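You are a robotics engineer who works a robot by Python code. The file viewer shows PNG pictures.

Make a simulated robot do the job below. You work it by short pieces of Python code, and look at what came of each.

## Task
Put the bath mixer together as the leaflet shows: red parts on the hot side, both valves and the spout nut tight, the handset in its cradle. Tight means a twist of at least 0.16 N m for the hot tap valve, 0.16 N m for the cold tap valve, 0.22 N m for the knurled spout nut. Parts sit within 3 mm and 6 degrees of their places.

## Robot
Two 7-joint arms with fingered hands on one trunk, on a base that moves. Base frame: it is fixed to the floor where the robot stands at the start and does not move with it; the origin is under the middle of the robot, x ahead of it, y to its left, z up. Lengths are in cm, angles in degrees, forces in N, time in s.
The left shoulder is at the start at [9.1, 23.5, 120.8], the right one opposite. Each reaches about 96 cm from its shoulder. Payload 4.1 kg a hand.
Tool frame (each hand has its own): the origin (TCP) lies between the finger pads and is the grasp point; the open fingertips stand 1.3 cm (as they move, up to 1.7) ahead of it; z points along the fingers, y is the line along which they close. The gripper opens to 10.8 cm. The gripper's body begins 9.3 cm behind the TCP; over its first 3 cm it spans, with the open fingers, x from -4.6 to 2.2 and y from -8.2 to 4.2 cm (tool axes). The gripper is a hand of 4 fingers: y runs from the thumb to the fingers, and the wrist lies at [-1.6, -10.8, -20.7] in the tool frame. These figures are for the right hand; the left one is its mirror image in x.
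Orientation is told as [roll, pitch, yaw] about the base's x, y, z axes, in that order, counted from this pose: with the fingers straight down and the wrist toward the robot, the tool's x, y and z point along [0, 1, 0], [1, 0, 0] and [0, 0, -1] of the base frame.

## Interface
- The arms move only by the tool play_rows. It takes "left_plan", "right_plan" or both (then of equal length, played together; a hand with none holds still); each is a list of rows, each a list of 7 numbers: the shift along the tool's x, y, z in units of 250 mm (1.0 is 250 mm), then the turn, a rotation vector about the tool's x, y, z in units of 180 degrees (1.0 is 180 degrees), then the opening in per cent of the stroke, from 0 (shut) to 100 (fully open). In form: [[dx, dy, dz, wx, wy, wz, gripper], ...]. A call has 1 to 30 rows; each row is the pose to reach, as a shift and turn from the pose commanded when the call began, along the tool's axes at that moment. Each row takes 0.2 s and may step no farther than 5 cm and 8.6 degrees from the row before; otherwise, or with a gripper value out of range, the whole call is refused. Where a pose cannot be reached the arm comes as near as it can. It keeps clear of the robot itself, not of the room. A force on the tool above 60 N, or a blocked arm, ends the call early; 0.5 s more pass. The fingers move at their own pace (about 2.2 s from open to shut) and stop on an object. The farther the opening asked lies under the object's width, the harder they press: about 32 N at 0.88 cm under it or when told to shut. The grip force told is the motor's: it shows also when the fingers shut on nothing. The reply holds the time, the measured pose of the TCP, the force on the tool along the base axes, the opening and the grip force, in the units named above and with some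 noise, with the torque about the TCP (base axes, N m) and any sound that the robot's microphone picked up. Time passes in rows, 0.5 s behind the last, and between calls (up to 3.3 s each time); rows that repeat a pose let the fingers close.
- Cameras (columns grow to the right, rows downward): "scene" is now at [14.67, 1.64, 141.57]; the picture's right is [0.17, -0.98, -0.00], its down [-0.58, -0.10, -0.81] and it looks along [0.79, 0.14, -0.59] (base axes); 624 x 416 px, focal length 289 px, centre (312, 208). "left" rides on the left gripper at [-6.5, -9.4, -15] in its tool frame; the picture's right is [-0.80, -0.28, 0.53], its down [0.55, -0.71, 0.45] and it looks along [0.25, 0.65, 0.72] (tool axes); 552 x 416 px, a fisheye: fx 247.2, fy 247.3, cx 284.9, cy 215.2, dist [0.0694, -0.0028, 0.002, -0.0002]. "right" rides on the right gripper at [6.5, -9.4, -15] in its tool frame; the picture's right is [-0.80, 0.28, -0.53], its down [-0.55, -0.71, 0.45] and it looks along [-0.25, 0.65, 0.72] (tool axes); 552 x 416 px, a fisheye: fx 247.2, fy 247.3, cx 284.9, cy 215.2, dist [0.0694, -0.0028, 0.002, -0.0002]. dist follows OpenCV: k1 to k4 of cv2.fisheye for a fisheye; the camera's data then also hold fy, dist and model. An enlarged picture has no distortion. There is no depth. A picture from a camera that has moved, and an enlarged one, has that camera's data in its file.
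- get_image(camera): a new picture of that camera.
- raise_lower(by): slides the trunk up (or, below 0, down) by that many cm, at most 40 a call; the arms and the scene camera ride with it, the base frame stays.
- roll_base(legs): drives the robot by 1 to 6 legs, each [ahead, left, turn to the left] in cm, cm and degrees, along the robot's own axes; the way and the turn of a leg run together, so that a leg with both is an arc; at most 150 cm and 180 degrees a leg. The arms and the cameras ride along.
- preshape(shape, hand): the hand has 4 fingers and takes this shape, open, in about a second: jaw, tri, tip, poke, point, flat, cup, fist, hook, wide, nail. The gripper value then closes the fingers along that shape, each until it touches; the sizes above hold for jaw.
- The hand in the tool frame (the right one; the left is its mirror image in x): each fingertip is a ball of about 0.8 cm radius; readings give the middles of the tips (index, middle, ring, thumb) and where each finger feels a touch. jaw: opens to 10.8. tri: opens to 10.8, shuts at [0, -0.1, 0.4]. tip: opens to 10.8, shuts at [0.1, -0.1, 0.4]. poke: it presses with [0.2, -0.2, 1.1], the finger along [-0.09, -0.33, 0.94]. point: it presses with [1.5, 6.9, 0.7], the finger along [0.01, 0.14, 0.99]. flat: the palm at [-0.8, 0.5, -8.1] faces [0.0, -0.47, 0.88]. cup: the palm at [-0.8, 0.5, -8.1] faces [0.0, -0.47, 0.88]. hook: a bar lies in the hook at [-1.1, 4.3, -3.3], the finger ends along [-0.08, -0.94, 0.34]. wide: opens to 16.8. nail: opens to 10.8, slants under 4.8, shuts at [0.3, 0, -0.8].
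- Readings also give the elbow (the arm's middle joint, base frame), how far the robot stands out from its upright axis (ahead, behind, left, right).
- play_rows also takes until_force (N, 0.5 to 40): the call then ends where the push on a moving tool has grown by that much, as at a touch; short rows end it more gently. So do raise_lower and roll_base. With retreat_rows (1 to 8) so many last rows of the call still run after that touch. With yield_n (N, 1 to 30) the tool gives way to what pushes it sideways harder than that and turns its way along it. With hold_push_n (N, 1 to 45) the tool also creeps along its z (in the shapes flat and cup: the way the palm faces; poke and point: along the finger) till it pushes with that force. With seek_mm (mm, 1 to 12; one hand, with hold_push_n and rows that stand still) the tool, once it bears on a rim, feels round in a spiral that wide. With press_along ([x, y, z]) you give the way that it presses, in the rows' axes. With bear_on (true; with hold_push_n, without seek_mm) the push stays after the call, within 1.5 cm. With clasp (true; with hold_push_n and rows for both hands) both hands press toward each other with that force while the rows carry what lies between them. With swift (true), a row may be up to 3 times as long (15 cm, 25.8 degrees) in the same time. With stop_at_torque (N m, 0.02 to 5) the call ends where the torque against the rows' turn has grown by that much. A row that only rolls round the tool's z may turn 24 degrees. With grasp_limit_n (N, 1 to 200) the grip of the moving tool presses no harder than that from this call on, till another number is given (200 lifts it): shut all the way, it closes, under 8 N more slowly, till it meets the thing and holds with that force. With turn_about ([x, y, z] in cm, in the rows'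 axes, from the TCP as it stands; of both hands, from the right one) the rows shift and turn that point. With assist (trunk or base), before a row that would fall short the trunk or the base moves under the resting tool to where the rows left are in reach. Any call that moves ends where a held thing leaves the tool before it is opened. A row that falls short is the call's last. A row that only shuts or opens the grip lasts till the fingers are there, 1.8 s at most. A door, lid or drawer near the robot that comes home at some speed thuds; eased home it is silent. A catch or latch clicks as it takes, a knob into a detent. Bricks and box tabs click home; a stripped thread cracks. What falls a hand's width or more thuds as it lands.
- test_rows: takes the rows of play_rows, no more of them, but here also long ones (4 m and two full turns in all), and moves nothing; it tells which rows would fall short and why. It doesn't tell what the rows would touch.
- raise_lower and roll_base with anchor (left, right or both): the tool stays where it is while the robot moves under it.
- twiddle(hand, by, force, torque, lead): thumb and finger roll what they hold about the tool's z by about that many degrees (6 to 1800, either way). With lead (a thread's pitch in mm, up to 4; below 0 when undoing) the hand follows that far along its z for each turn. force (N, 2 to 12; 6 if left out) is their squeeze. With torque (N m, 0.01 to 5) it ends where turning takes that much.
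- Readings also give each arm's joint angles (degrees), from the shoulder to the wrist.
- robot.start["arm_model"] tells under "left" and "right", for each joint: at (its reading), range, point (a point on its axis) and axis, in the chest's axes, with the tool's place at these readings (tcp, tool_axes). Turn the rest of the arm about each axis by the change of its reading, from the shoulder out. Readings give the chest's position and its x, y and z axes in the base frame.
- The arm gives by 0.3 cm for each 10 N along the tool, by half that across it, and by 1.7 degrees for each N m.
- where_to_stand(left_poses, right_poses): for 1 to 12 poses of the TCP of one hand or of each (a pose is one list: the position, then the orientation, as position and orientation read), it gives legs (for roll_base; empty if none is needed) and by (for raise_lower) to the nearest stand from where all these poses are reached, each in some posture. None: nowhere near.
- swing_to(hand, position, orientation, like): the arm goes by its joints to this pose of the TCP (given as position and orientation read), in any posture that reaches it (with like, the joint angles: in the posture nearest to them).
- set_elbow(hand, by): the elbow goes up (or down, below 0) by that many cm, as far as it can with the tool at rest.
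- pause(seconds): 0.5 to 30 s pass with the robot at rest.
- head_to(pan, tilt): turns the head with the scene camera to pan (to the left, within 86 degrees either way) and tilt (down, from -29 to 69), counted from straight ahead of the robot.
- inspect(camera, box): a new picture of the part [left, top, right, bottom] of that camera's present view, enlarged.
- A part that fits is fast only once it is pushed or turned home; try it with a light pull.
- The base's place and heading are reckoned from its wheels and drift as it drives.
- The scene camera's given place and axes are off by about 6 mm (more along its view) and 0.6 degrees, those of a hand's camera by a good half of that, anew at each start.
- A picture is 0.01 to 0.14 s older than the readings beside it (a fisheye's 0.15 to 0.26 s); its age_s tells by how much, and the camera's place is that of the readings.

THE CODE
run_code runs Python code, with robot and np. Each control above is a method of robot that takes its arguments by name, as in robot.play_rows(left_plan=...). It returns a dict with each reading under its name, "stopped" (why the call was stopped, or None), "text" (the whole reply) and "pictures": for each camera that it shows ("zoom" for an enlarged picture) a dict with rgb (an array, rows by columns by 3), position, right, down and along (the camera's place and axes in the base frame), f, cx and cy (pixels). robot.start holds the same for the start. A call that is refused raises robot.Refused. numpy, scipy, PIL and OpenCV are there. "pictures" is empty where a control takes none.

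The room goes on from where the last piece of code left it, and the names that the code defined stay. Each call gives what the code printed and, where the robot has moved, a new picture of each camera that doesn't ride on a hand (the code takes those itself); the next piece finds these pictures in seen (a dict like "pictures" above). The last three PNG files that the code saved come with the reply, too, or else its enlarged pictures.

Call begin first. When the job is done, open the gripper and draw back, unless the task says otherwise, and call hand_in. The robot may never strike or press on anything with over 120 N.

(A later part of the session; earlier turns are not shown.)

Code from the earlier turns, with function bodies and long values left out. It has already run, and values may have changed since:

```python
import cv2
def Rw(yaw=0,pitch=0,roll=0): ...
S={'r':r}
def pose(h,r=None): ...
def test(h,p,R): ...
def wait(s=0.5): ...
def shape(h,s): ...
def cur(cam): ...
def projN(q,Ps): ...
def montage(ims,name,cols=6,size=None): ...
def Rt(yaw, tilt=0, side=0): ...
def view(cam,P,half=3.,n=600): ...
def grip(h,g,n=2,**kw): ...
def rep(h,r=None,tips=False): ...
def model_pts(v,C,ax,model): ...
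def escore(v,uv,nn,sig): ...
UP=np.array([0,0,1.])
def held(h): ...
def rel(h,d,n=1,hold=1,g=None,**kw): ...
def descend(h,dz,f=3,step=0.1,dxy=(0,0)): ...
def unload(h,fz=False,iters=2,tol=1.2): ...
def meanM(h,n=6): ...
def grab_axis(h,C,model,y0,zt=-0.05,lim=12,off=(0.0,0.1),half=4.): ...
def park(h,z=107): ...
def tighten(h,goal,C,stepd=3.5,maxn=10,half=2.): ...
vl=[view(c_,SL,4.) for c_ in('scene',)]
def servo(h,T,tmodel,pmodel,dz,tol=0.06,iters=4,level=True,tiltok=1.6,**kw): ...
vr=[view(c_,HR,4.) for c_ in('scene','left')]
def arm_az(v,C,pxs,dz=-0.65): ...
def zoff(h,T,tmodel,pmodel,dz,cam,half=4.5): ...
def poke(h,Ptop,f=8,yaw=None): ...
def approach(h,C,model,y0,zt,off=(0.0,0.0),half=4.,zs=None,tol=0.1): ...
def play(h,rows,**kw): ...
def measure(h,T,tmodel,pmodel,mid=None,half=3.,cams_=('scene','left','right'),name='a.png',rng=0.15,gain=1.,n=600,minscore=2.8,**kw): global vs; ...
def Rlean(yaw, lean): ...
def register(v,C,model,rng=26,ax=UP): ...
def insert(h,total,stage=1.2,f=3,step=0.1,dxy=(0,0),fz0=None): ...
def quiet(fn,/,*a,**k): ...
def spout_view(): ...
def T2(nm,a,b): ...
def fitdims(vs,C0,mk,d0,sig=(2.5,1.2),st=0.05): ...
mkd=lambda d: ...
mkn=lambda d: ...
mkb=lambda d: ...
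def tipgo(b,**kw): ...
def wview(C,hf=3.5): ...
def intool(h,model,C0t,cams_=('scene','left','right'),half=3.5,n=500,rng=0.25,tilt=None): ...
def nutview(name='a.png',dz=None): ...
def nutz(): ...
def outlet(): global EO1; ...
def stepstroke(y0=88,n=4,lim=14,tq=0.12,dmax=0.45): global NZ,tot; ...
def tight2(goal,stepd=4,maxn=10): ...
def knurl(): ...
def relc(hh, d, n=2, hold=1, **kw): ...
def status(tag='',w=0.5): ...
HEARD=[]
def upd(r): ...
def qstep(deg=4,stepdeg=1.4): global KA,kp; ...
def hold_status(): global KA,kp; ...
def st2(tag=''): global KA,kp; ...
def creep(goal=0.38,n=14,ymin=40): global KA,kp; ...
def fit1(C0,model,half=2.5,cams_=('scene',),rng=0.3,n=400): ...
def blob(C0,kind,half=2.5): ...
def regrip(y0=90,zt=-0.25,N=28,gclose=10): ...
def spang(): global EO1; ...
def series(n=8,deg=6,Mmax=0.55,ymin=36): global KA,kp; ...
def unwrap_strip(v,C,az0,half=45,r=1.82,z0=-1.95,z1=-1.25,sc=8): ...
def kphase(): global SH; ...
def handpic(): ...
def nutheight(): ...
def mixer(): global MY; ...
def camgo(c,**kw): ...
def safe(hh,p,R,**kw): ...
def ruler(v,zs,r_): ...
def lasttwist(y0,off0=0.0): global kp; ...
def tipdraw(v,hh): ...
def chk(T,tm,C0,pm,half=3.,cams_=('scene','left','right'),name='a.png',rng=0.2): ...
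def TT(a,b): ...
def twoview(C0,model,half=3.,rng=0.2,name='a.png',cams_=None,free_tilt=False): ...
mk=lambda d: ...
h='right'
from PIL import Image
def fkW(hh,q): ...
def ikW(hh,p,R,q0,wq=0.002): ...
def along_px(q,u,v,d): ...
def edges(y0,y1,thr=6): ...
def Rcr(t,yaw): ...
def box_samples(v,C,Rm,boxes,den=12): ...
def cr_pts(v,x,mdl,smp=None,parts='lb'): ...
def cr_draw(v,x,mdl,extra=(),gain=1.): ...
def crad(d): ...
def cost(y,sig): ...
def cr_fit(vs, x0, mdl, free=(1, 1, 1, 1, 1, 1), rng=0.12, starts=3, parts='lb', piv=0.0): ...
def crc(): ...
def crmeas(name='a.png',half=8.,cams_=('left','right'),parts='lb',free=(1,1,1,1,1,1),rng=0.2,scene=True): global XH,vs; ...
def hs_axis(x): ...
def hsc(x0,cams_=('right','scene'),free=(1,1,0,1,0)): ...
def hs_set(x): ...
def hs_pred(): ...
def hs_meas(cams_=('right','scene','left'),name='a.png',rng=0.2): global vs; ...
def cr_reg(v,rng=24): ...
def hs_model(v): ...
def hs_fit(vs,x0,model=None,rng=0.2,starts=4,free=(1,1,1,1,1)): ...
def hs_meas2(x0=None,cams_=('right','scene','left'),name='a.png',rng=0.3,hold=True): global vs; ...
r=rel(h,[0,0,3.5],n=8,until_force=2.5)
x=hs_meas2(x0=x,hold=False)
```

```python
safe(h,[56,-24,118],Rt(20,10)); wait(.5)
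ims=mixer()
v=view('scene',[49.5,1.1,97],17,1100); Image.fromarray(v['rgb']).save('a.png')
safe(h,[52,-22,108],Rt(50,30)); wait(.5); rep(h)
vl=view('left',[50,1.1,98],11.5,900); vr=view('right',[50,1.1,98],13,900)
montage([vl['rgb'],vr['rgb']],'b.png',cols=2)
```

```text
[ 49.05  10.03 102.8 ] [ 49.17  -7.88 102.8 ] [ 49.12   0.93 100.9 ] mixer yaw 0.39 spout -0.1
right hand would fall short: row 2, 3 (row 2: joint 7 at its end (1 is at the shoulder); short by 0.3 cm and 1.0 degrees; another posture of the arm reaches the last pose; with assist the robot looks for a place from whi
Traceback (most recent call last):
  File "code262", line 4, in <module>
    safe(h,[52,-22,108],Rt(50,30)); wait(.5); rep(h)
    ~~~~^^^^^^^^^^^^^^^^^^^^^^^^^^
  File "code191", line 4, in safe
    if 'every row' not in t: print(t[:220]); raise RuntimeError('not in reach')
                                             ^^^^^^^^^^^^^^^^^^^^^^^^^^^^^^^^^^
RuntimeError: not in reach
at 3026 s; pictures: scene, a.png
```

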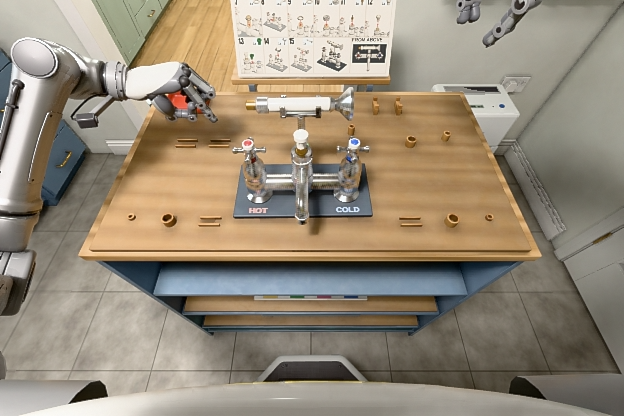

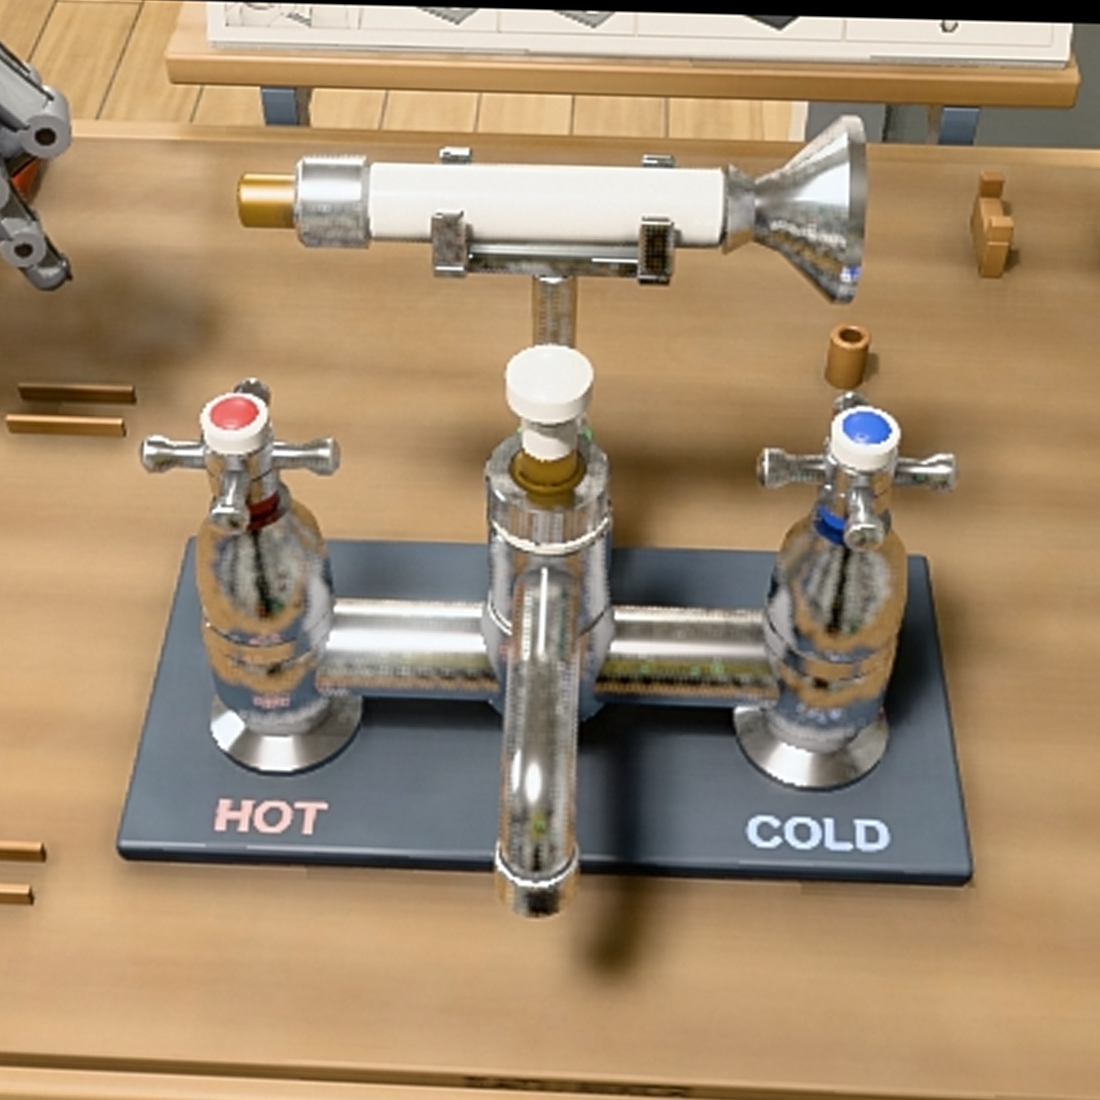

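```python
for P_,R_ in (([56,-24,106],Rt(25,25)),([58,-24,108],Rt(20,15))):
    if 'every row' in test(h,P_,R_).split('\n')[0]:
        safe(h,P_,R_); break
wait(.5); rep(h)
vl=view('left',[50,1.1,97.5],12,900); vr=view('right',[50,1.1,98],13,900)
montage([v['rgb'] for v in (vl,vr) if v is not None],'b.png',cols=2)
# left hand up and back
print(np.round(S['r']['left_joint angles']), pose('left')[0])
print(test('left',[60,24,110],Rt(-70,30))[:80])
safe('left',[60,24,110],Rt(-70,30)); wait(.5)
z=robot.inspect(camera='scene',box=[100,80,260,187]); Image.fromarray(z['pictures']['zoom']['rgb']).save('c.png')
```

```text
right t 3028.0 p [ 56.03 -23.89 105.93] o [ -0.4 -24.8  25.3] F [-0.4 -0.1 -0.2] M [0.01 0.01 0.01] w 3.33 gf 0.1 stop None
[ 30.  43.  -3. 106. 107. -74. -42.] [61.049 19.47  98.7  ]
every row is in reach
left fingertips at the last pose, as now bent (base frame)
at 3031 s; pictures: scene, b.png, c.png
```

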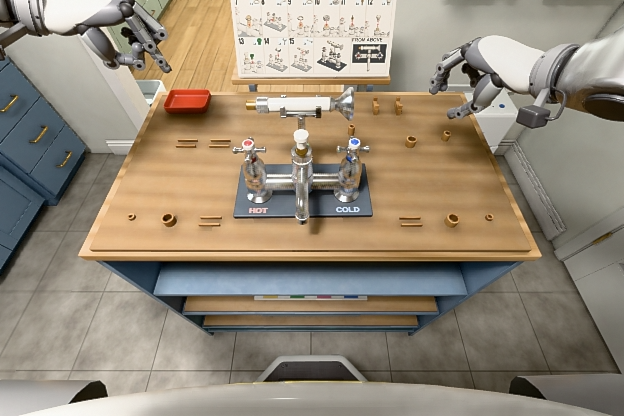

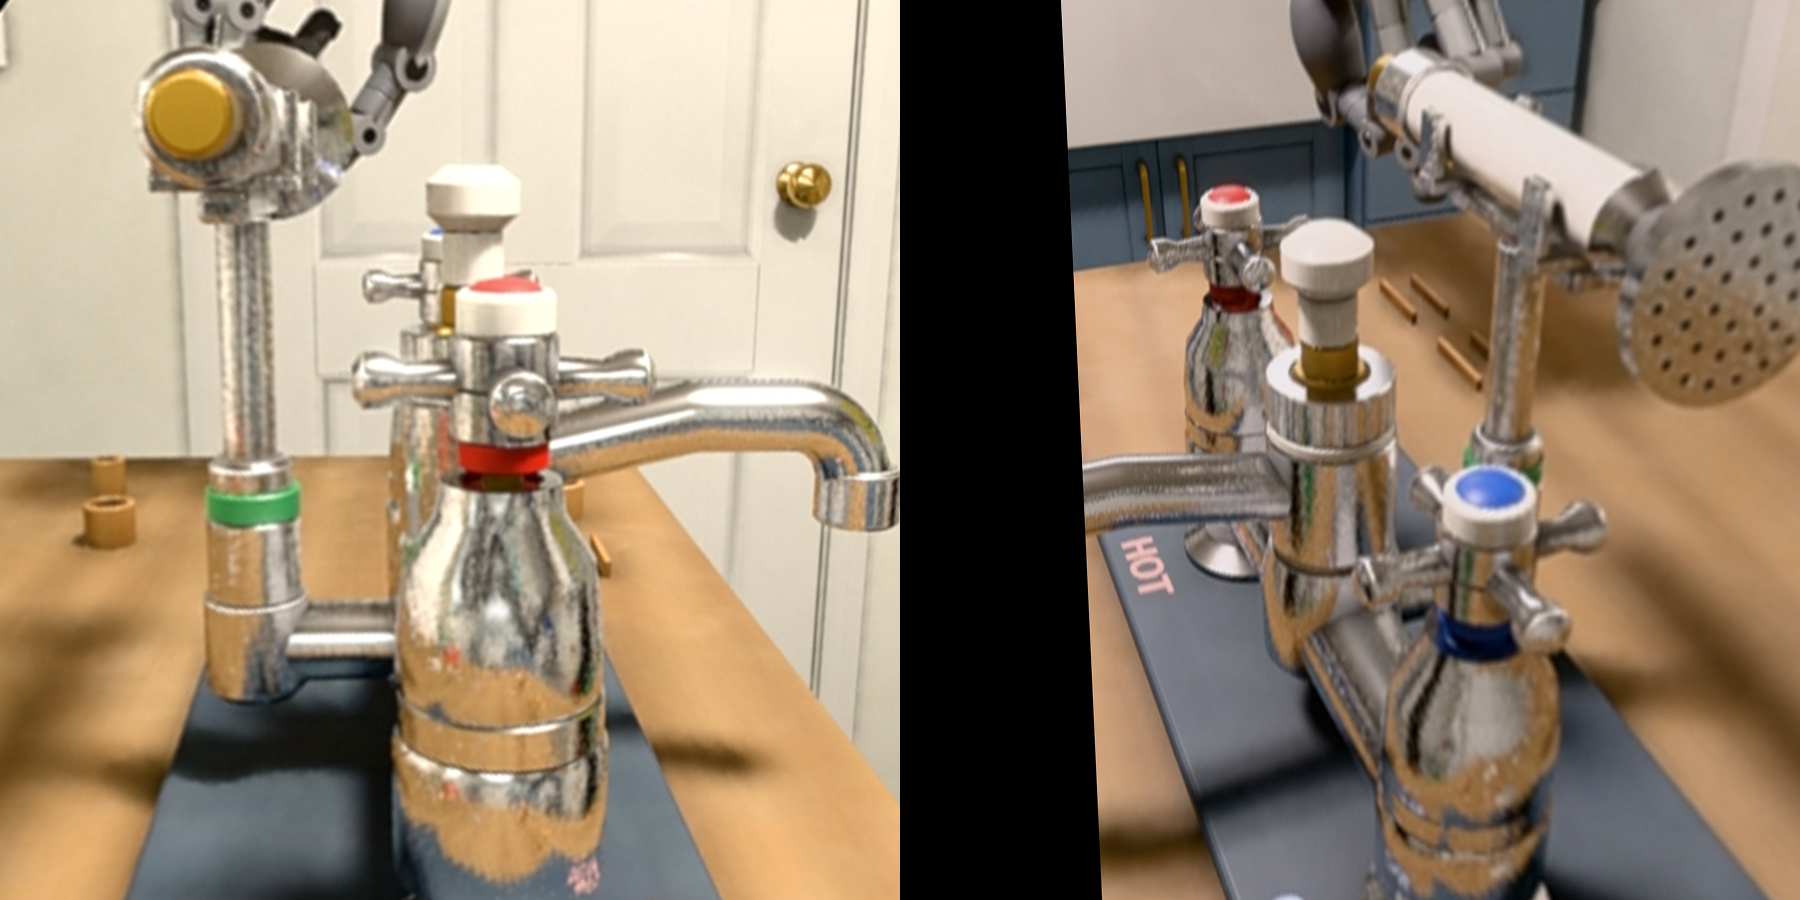

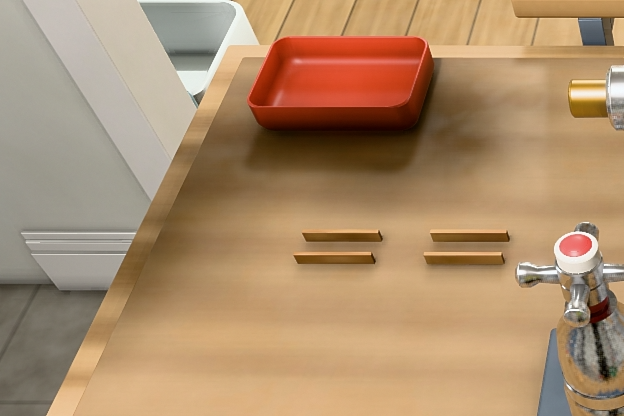

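```python
safe(h,[60,-27,114],Rt(10,25)); safe(h,[76,-23,107],Rt(5,30)); wait(.5); rep(h)
q=cur('right'); Image.fromarray(cv2.resize(q['rgb'],None,fx=2,fy=2,interpolation=cv2.INTER_CUBIC)).save('a.png')
print(S['r']['right_shape'], S['r']['left_shape'])
```

```text
right t 3034.8 p [ 76.02 -23.04 107.15] o [ -0.2 -30.4   5.1] F [-0.1  0.2 -0. ] M [-0.02 -0.02 -0.01] w 3.33 gf 0.1 stop None
tri poke
at 3035 s; pictures: scene, a.png
```

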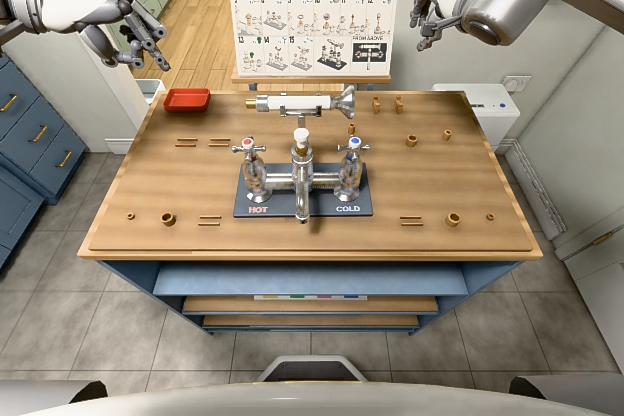

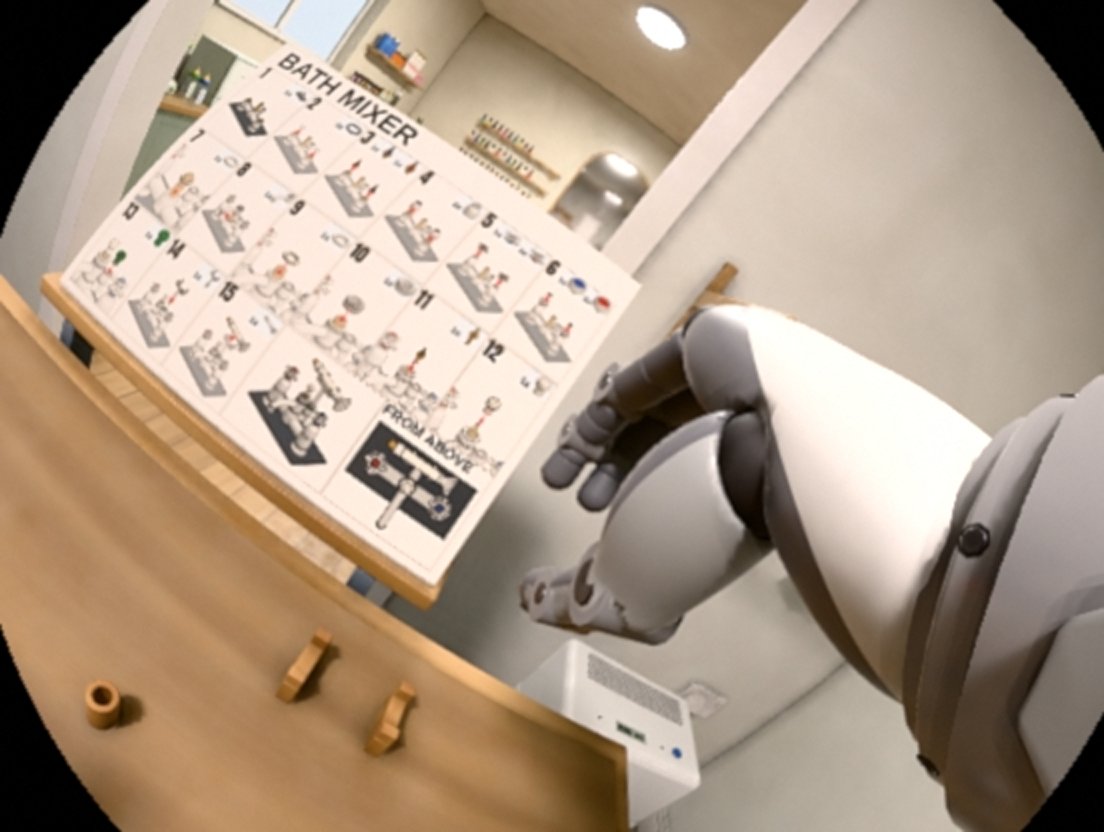

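```python
P=along_px(q,149,205,35.); LV=view('right',P,6.0,1100); Image.fromarray(LV['rgb']).save('a.png')
safe(h,[62,-30,116],Rt(10,25)); wait(.5)
```

```text
at 3038 s; pictures: scene, a.png
```

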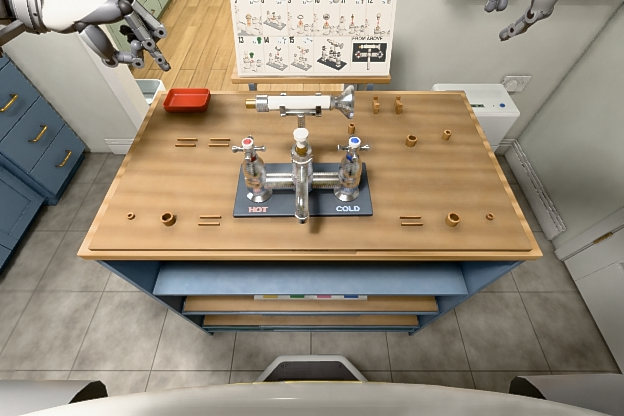

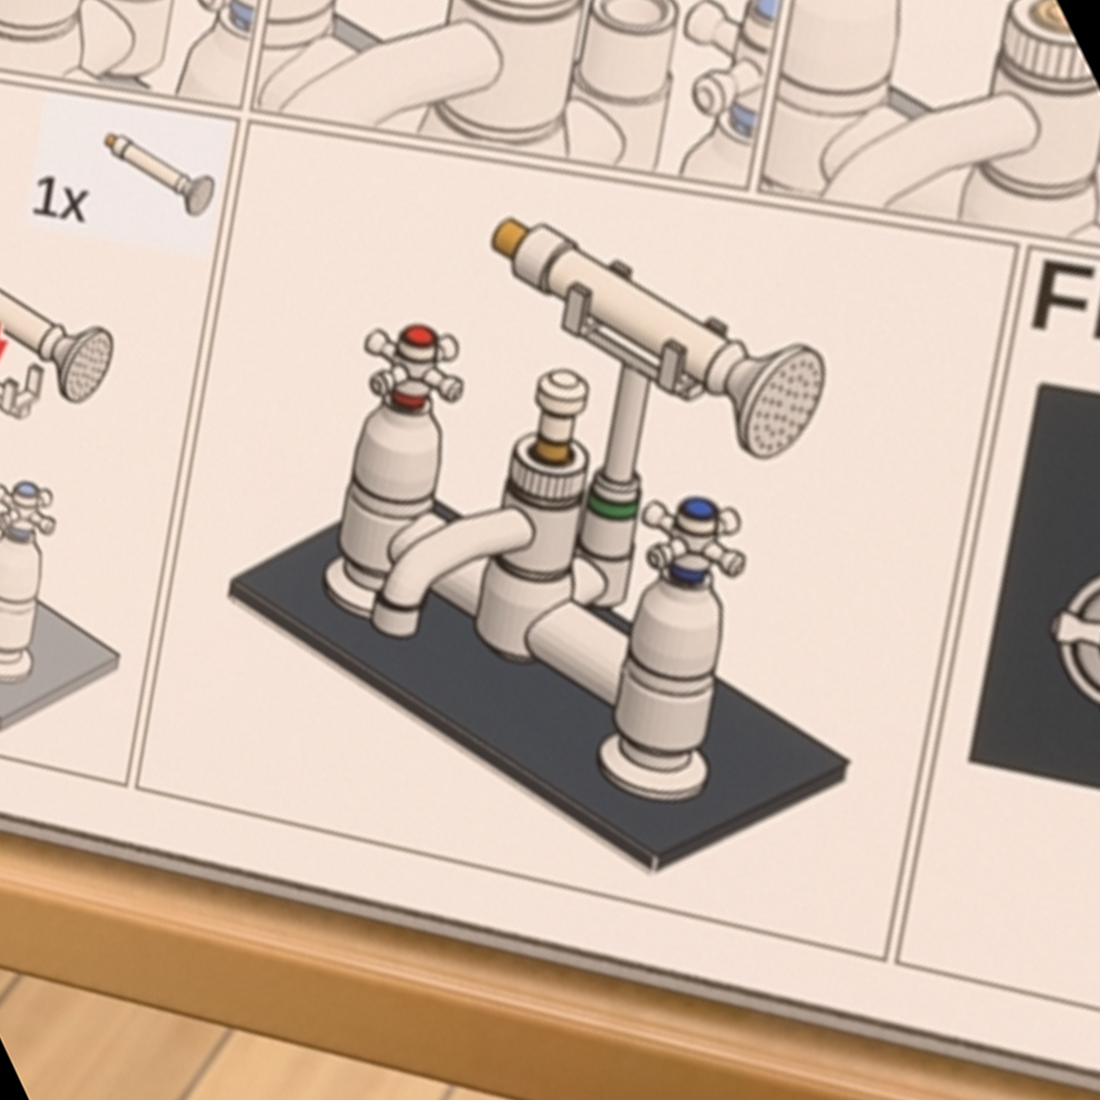

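```python
src=np.float32([[247,124],[1018,245],[887,960],[137,789]]); dst=np.float32([[0,0],[1400,0],[1400,1400],[0,1400]])
Hm=cv2.getPerspectiveTransform(src,dst); RI=cv2.warpPerspective(LV['rgb'],Hm,(1400,1400),flags=cv2.INTER_CUBIC)
pp=cv2.perspectiveTransform(np.float32([[231,582],[655,856],[849,761],[579,289],[675,344],[621,265],[716,322]])[None],Hm)[0]
zp=87.7
P3=np.array([[-5.5,14,zp],[-5.5,-14,zp],[8.5,-14,zp],[4.35,3,106.43],[4.35,-3,106.43],[7.35,3,106.43],[7.35,-3,106.43]])
Aff,res,_,_=np.linalg.lstsq(np.c_[P3,np.ones(7)],pp,rcond=None); print(Aff.round(1),(np.c_[P3,np.ones(7)]@Aff-pp).round(1))
# rings (x,y,z,r) of the real mixer, relative to the post's axis
RG=[(0,0,104.98,0.72),(0,0,104.55,1.2),(0,0,103.75,1.2),(0,0,101.85,0.78),(0,0,100.9,1.8),(5.85,0,96.48,1.24),(5.85,0,95.77,1.24)]
for sy in(9,-9): RG+=[(0,sy,102.65,0.95),(0,sy,101.8,0.98),(0,sy,99.7,0.9),(0,sy,99.15,0.85),(0,sy,98.75,1.05),(0,sy,94.2,2.0),(0,sy,87.75,2.65)]
t=np.linspace(0,2*np.pi,40); im=RI.copy()
for a,b,c,r_ in RG:
    for u in np.c_[a+r_*np.cos(t),b+r_*np.sin(t),np.full(40,c),np.ones(40)]@Aff: cv2.circle(im,(int(u[0]*16),int(u[1]*16)),20,(0,200,0),-1,cv2.LINE_AA,4)
Image.fromarray(im[150:1330,100:1300]).save('a.png')
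vsx=[view('scene',[49.3,1.1,98],13,900),view('left',[49.3,1.1,98],13,900)]
c0=np.array([49.15,1.05,0]); ims=[]
for v in vsx:
    if v is None: continue
    im=v['rgb'].copy()
    for a,b,c,r_ in RG:
        for u in projN(v,c0+np.c_[a+r_*np.cos(t),b+r_*np.sin(t),np.full(40,c)]): cv2.circle(im,(int(u[0]*16),int(u[1]*16)),16,(0,220,0),-1,cv2.LINE_AA,4)
    ims.append(im)
montage(ims,'b.png',cols=2)
```

```text
[[  21.6  -18.9]
 [ -30.7  -13.1]
 [   0.   -35.9]
 [ 659.1 4165.8]] [[-0.2  0.2]
 [ 0.   0.1]
 [ 0.2 -0.3]
 [ 1.6 -2.2]
 [-0.6  0.8]
 [-0.6  1.5]
 [-0.3  0. ]]
at 3038 s; pictures: a.png, b.png
```

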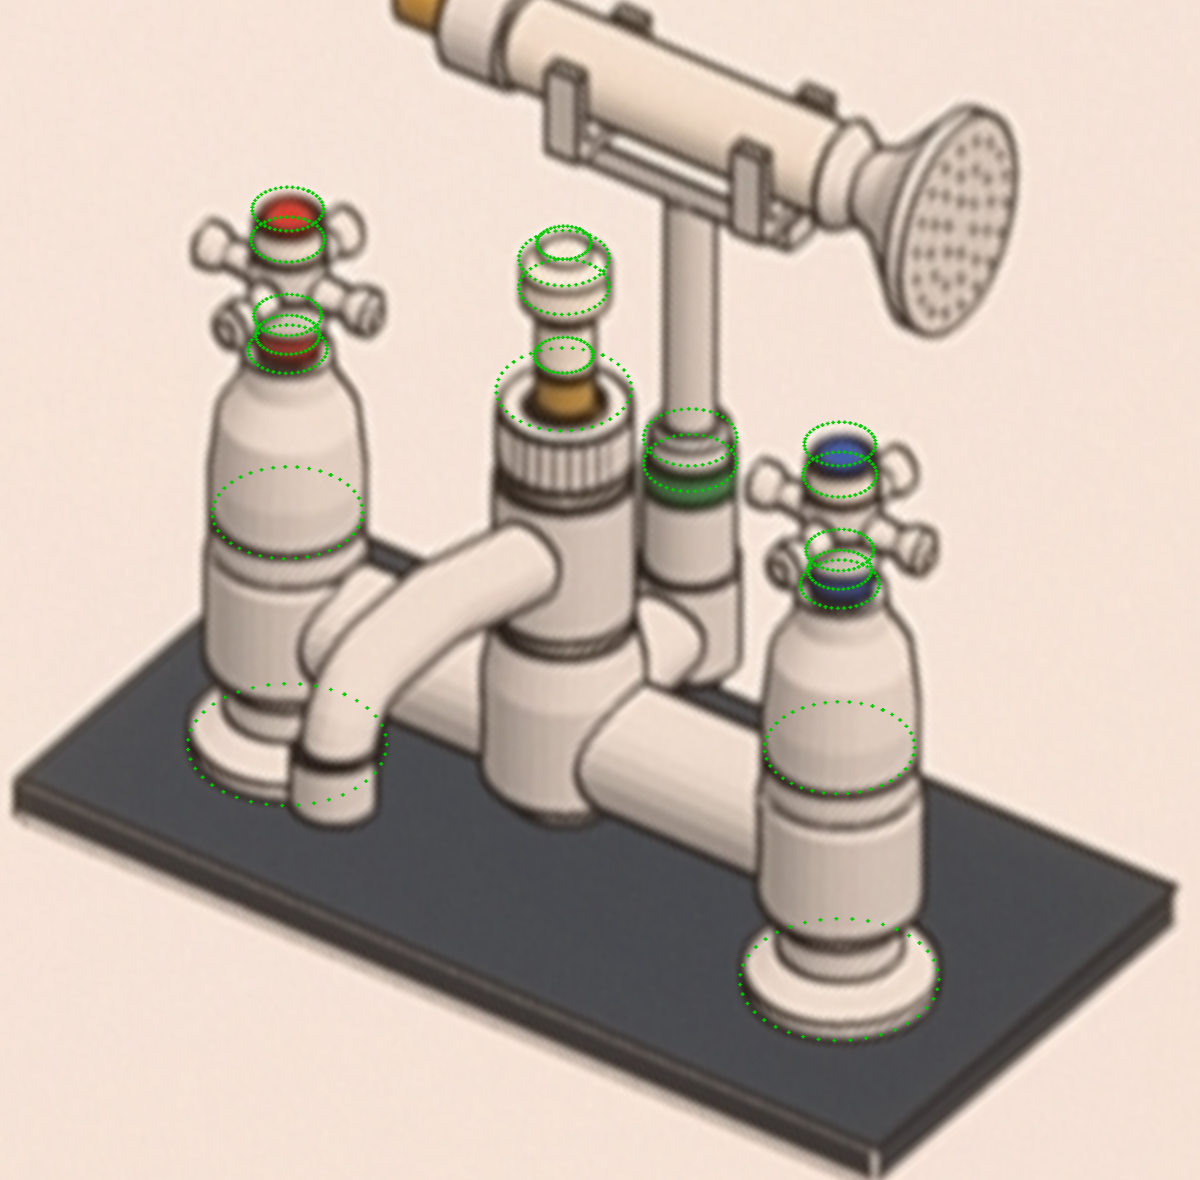

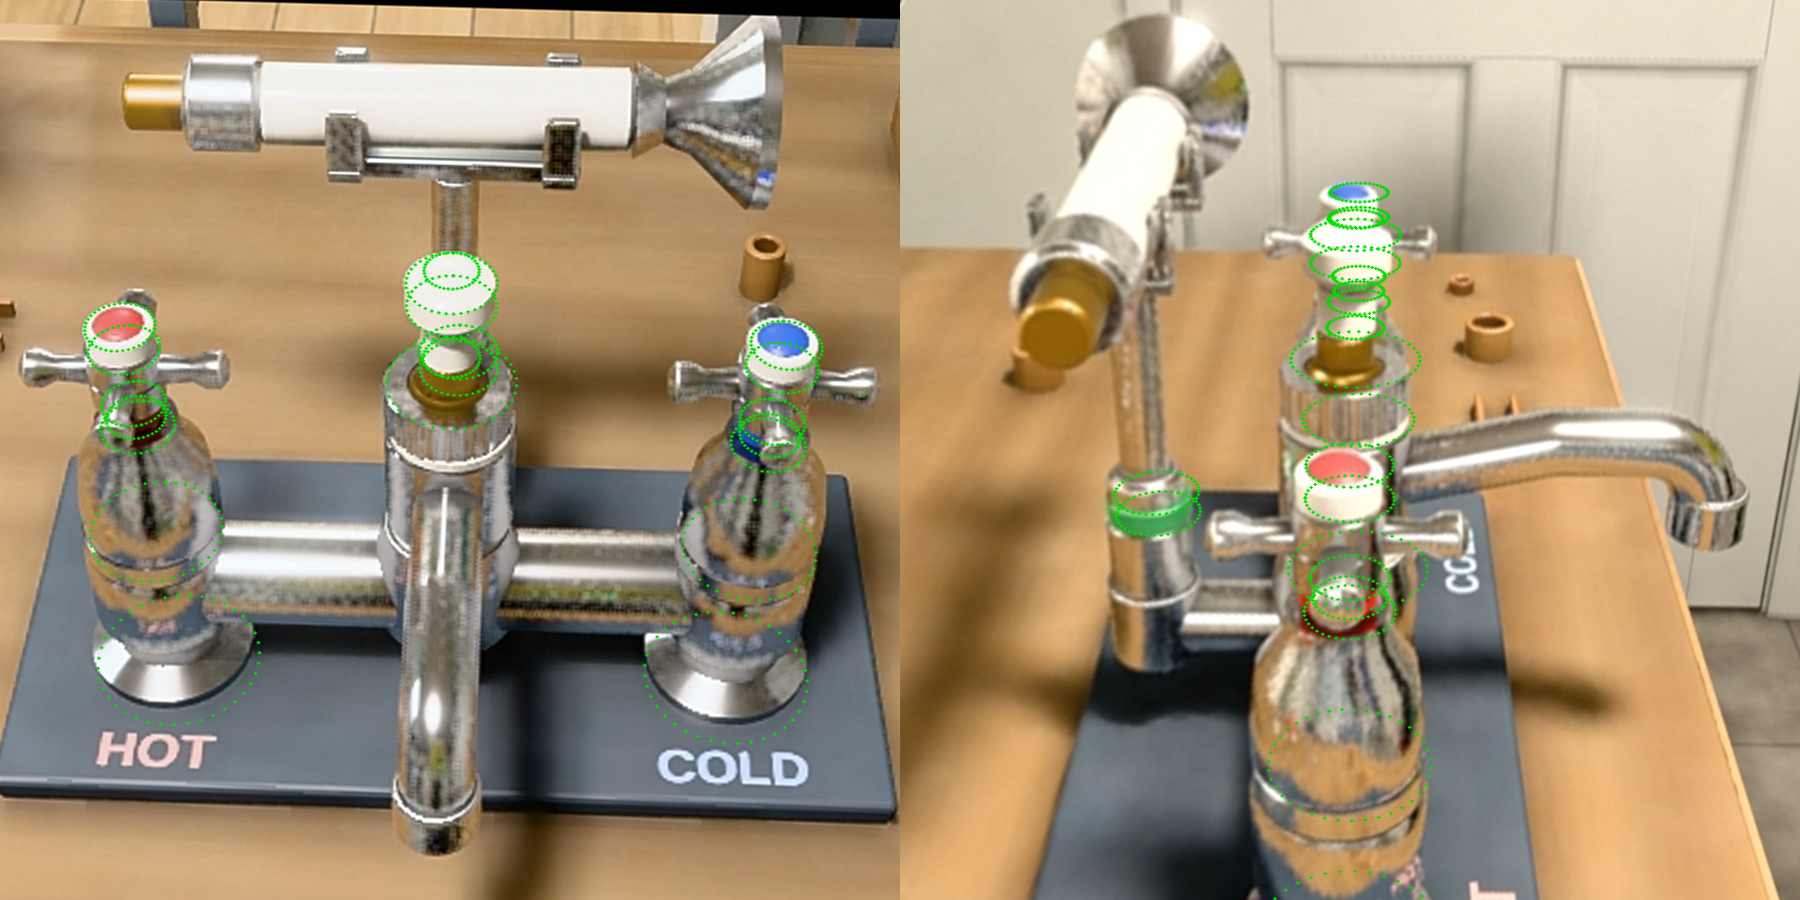

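```python
v=vsx[0]; FT=[('near',2.62,0,0)]
for sy in (9,-9):
    sc_=[(escore(v,*model_pts(v,np.array([49.15,1.05+sy,z_]),UP,FT),1.5),z_) for z_ in np.arange(87.4,89.2,0.05)]; print('foot rim z',round(max(sc_)[1],2))
zp=88.5; P3[:3,2]=zp
Aff=np.linalg.lstsq(np.c_[P3,np.ones(7)],pp,rcond=None)[0]
RG=[(a,b,{87.75:88.55,94.2:94.7}.get(c,c),r_) for a,b,c,r_ in RG]
im=RI.copy()
for a,b,c,r_ in RG:
    for u in np.c_[a+r_*np.cos(t),b+r_*np.sin(t),np.full(40,c),np.ones(40)]@Aff: cv2.circle(im,(int(u[0]*16),int(u[1]*16)),20,(0,200,0),-1,cv2.LINE_AA,4)
i1=im[150:1330,250:1150]
im=v['rgb'].copy()
for a,b,c,r_ in RG:
    for u in projN(v,c0+np.c_[a+r_*np.cos(t),b+r_*np.sin(t),np.full(40,c)]): cv2.circle(im,(int(u[0]*16),int(u[1]*16)),16,(0,220,0),-1,cv2.LINE_AA,4)
Image.fromarray(np.hstack([i1,np.vstack([im,np.zeros((280,900,3),np.uint8)])])).save('a.png')
shape('right','jaw'); shape('left','jaw')
for hh,cands in (('right',[([50,-36,118],Rt(10,15)),([56,-34,118],Rt(10,20))]),('left',[([50,34,118],Rt(-45,20)),([56,32,118],Rt(-60,25))])):
    for P_,R_ in cands:
        if 'every row' in test(hh,P_,R_).split('\n')[0]: safe(hh,P_,R_); break
wait(5.); rep('right'); rep('left'); print(HEARD[-2:])
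ims=mixer(); x=hs_meas2(x0=x,cams_=('scene',),hold=False,name='b.png',rng=0.05)
v=view('scene',[49.5,1.1,97],17,1000); Image.fromarray(v['rgb']).save('c.png')
```

```text
foot rim z 88.95
foot rim z 88.9
right t 3047.6 p [ 49.86 -35.76 118.18] o [  0.3 -15.1   9.6] F [-0.   0.1 -0.1] M [-0.01  0.01 -0.03] w 10.27 gf 0.1 stop None
left t 3047.6 p [ 49.98  34.01 117.91] o [ -0.1 -19.9 -44.8] F [-0.  -0.1 -0. ] M [0.   0.02 0.01] w 10.54 gf 0.0 stop None
[(2759.0, 'heard: snap'), (2951.3, 'heard: snap')]
[ 49.05  10.04 102.8 ] [ 49.17  -7.87 102.8 ] [ 49.12   0.93 100.9 ] mixer yaw 0.39 spout -0.0
[([3.1, -2.7], np.float64(3.75))] off [-0.17 -0.02  0.13] yaw,pitch [ 2.8 -1.6] score 6.56
at 3048 s; pictures: scene, a.png, b.png, c.png
```

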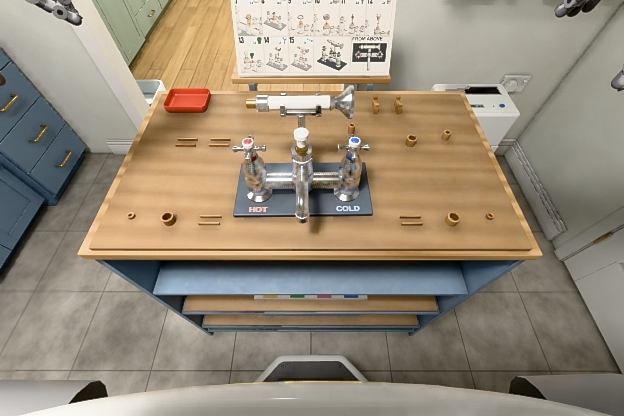

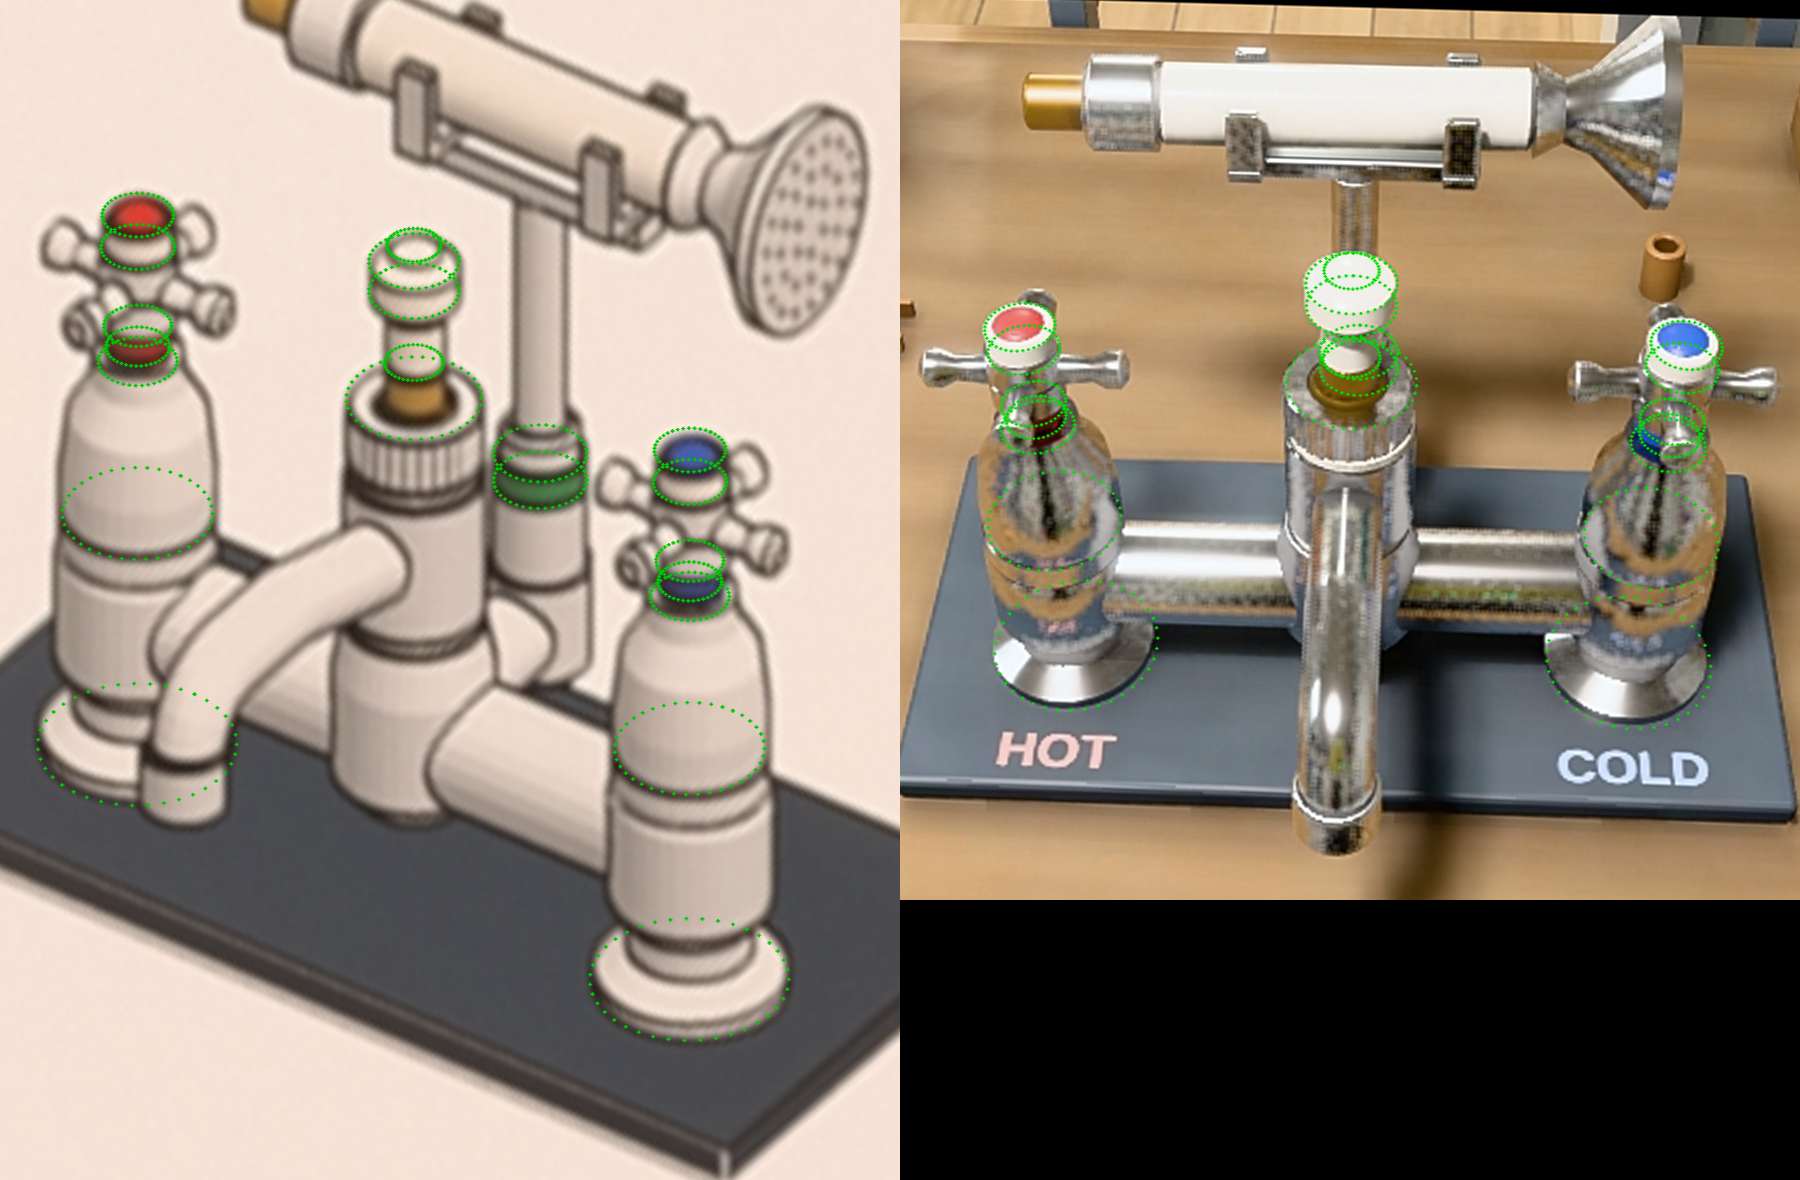

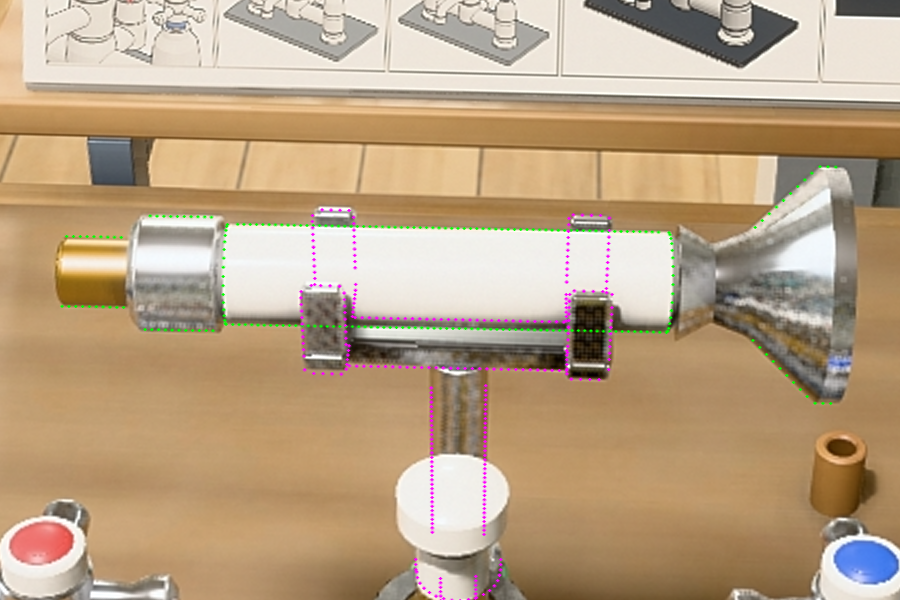

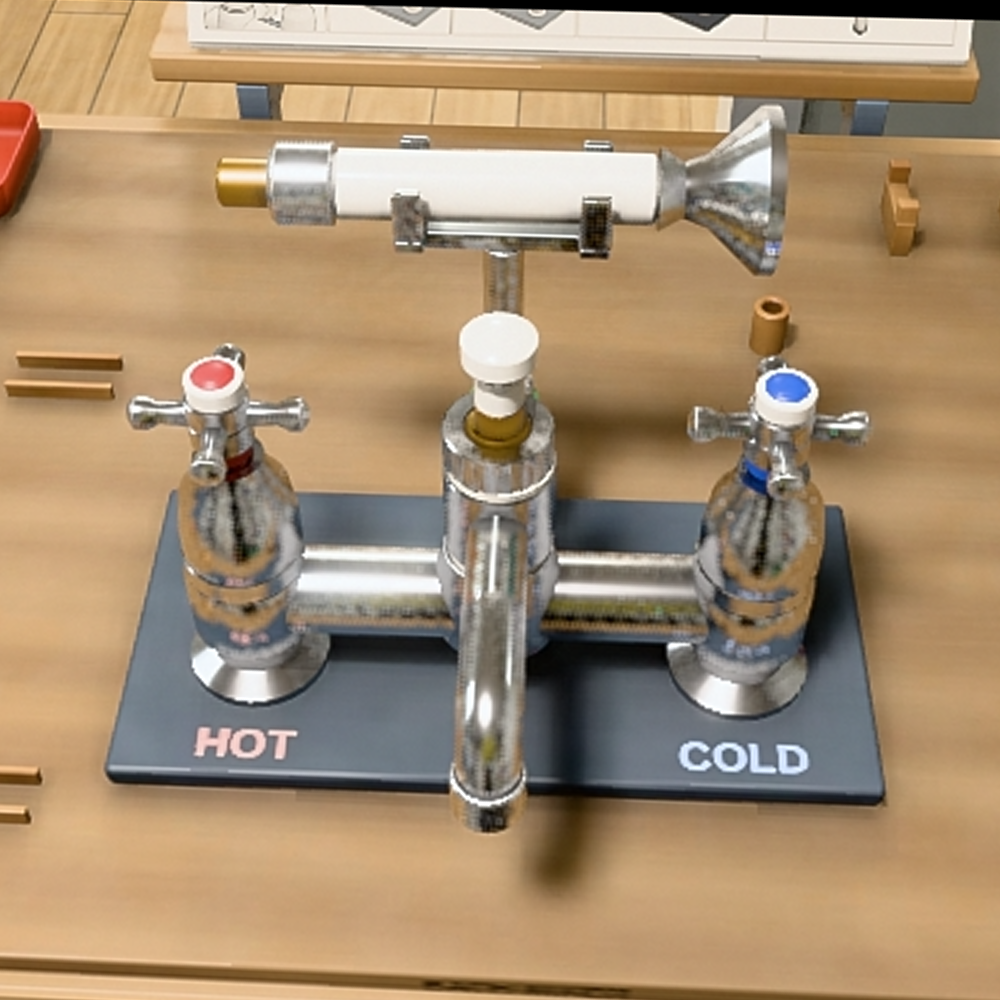

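Request:
hand_in()

```text
Handed in.
```

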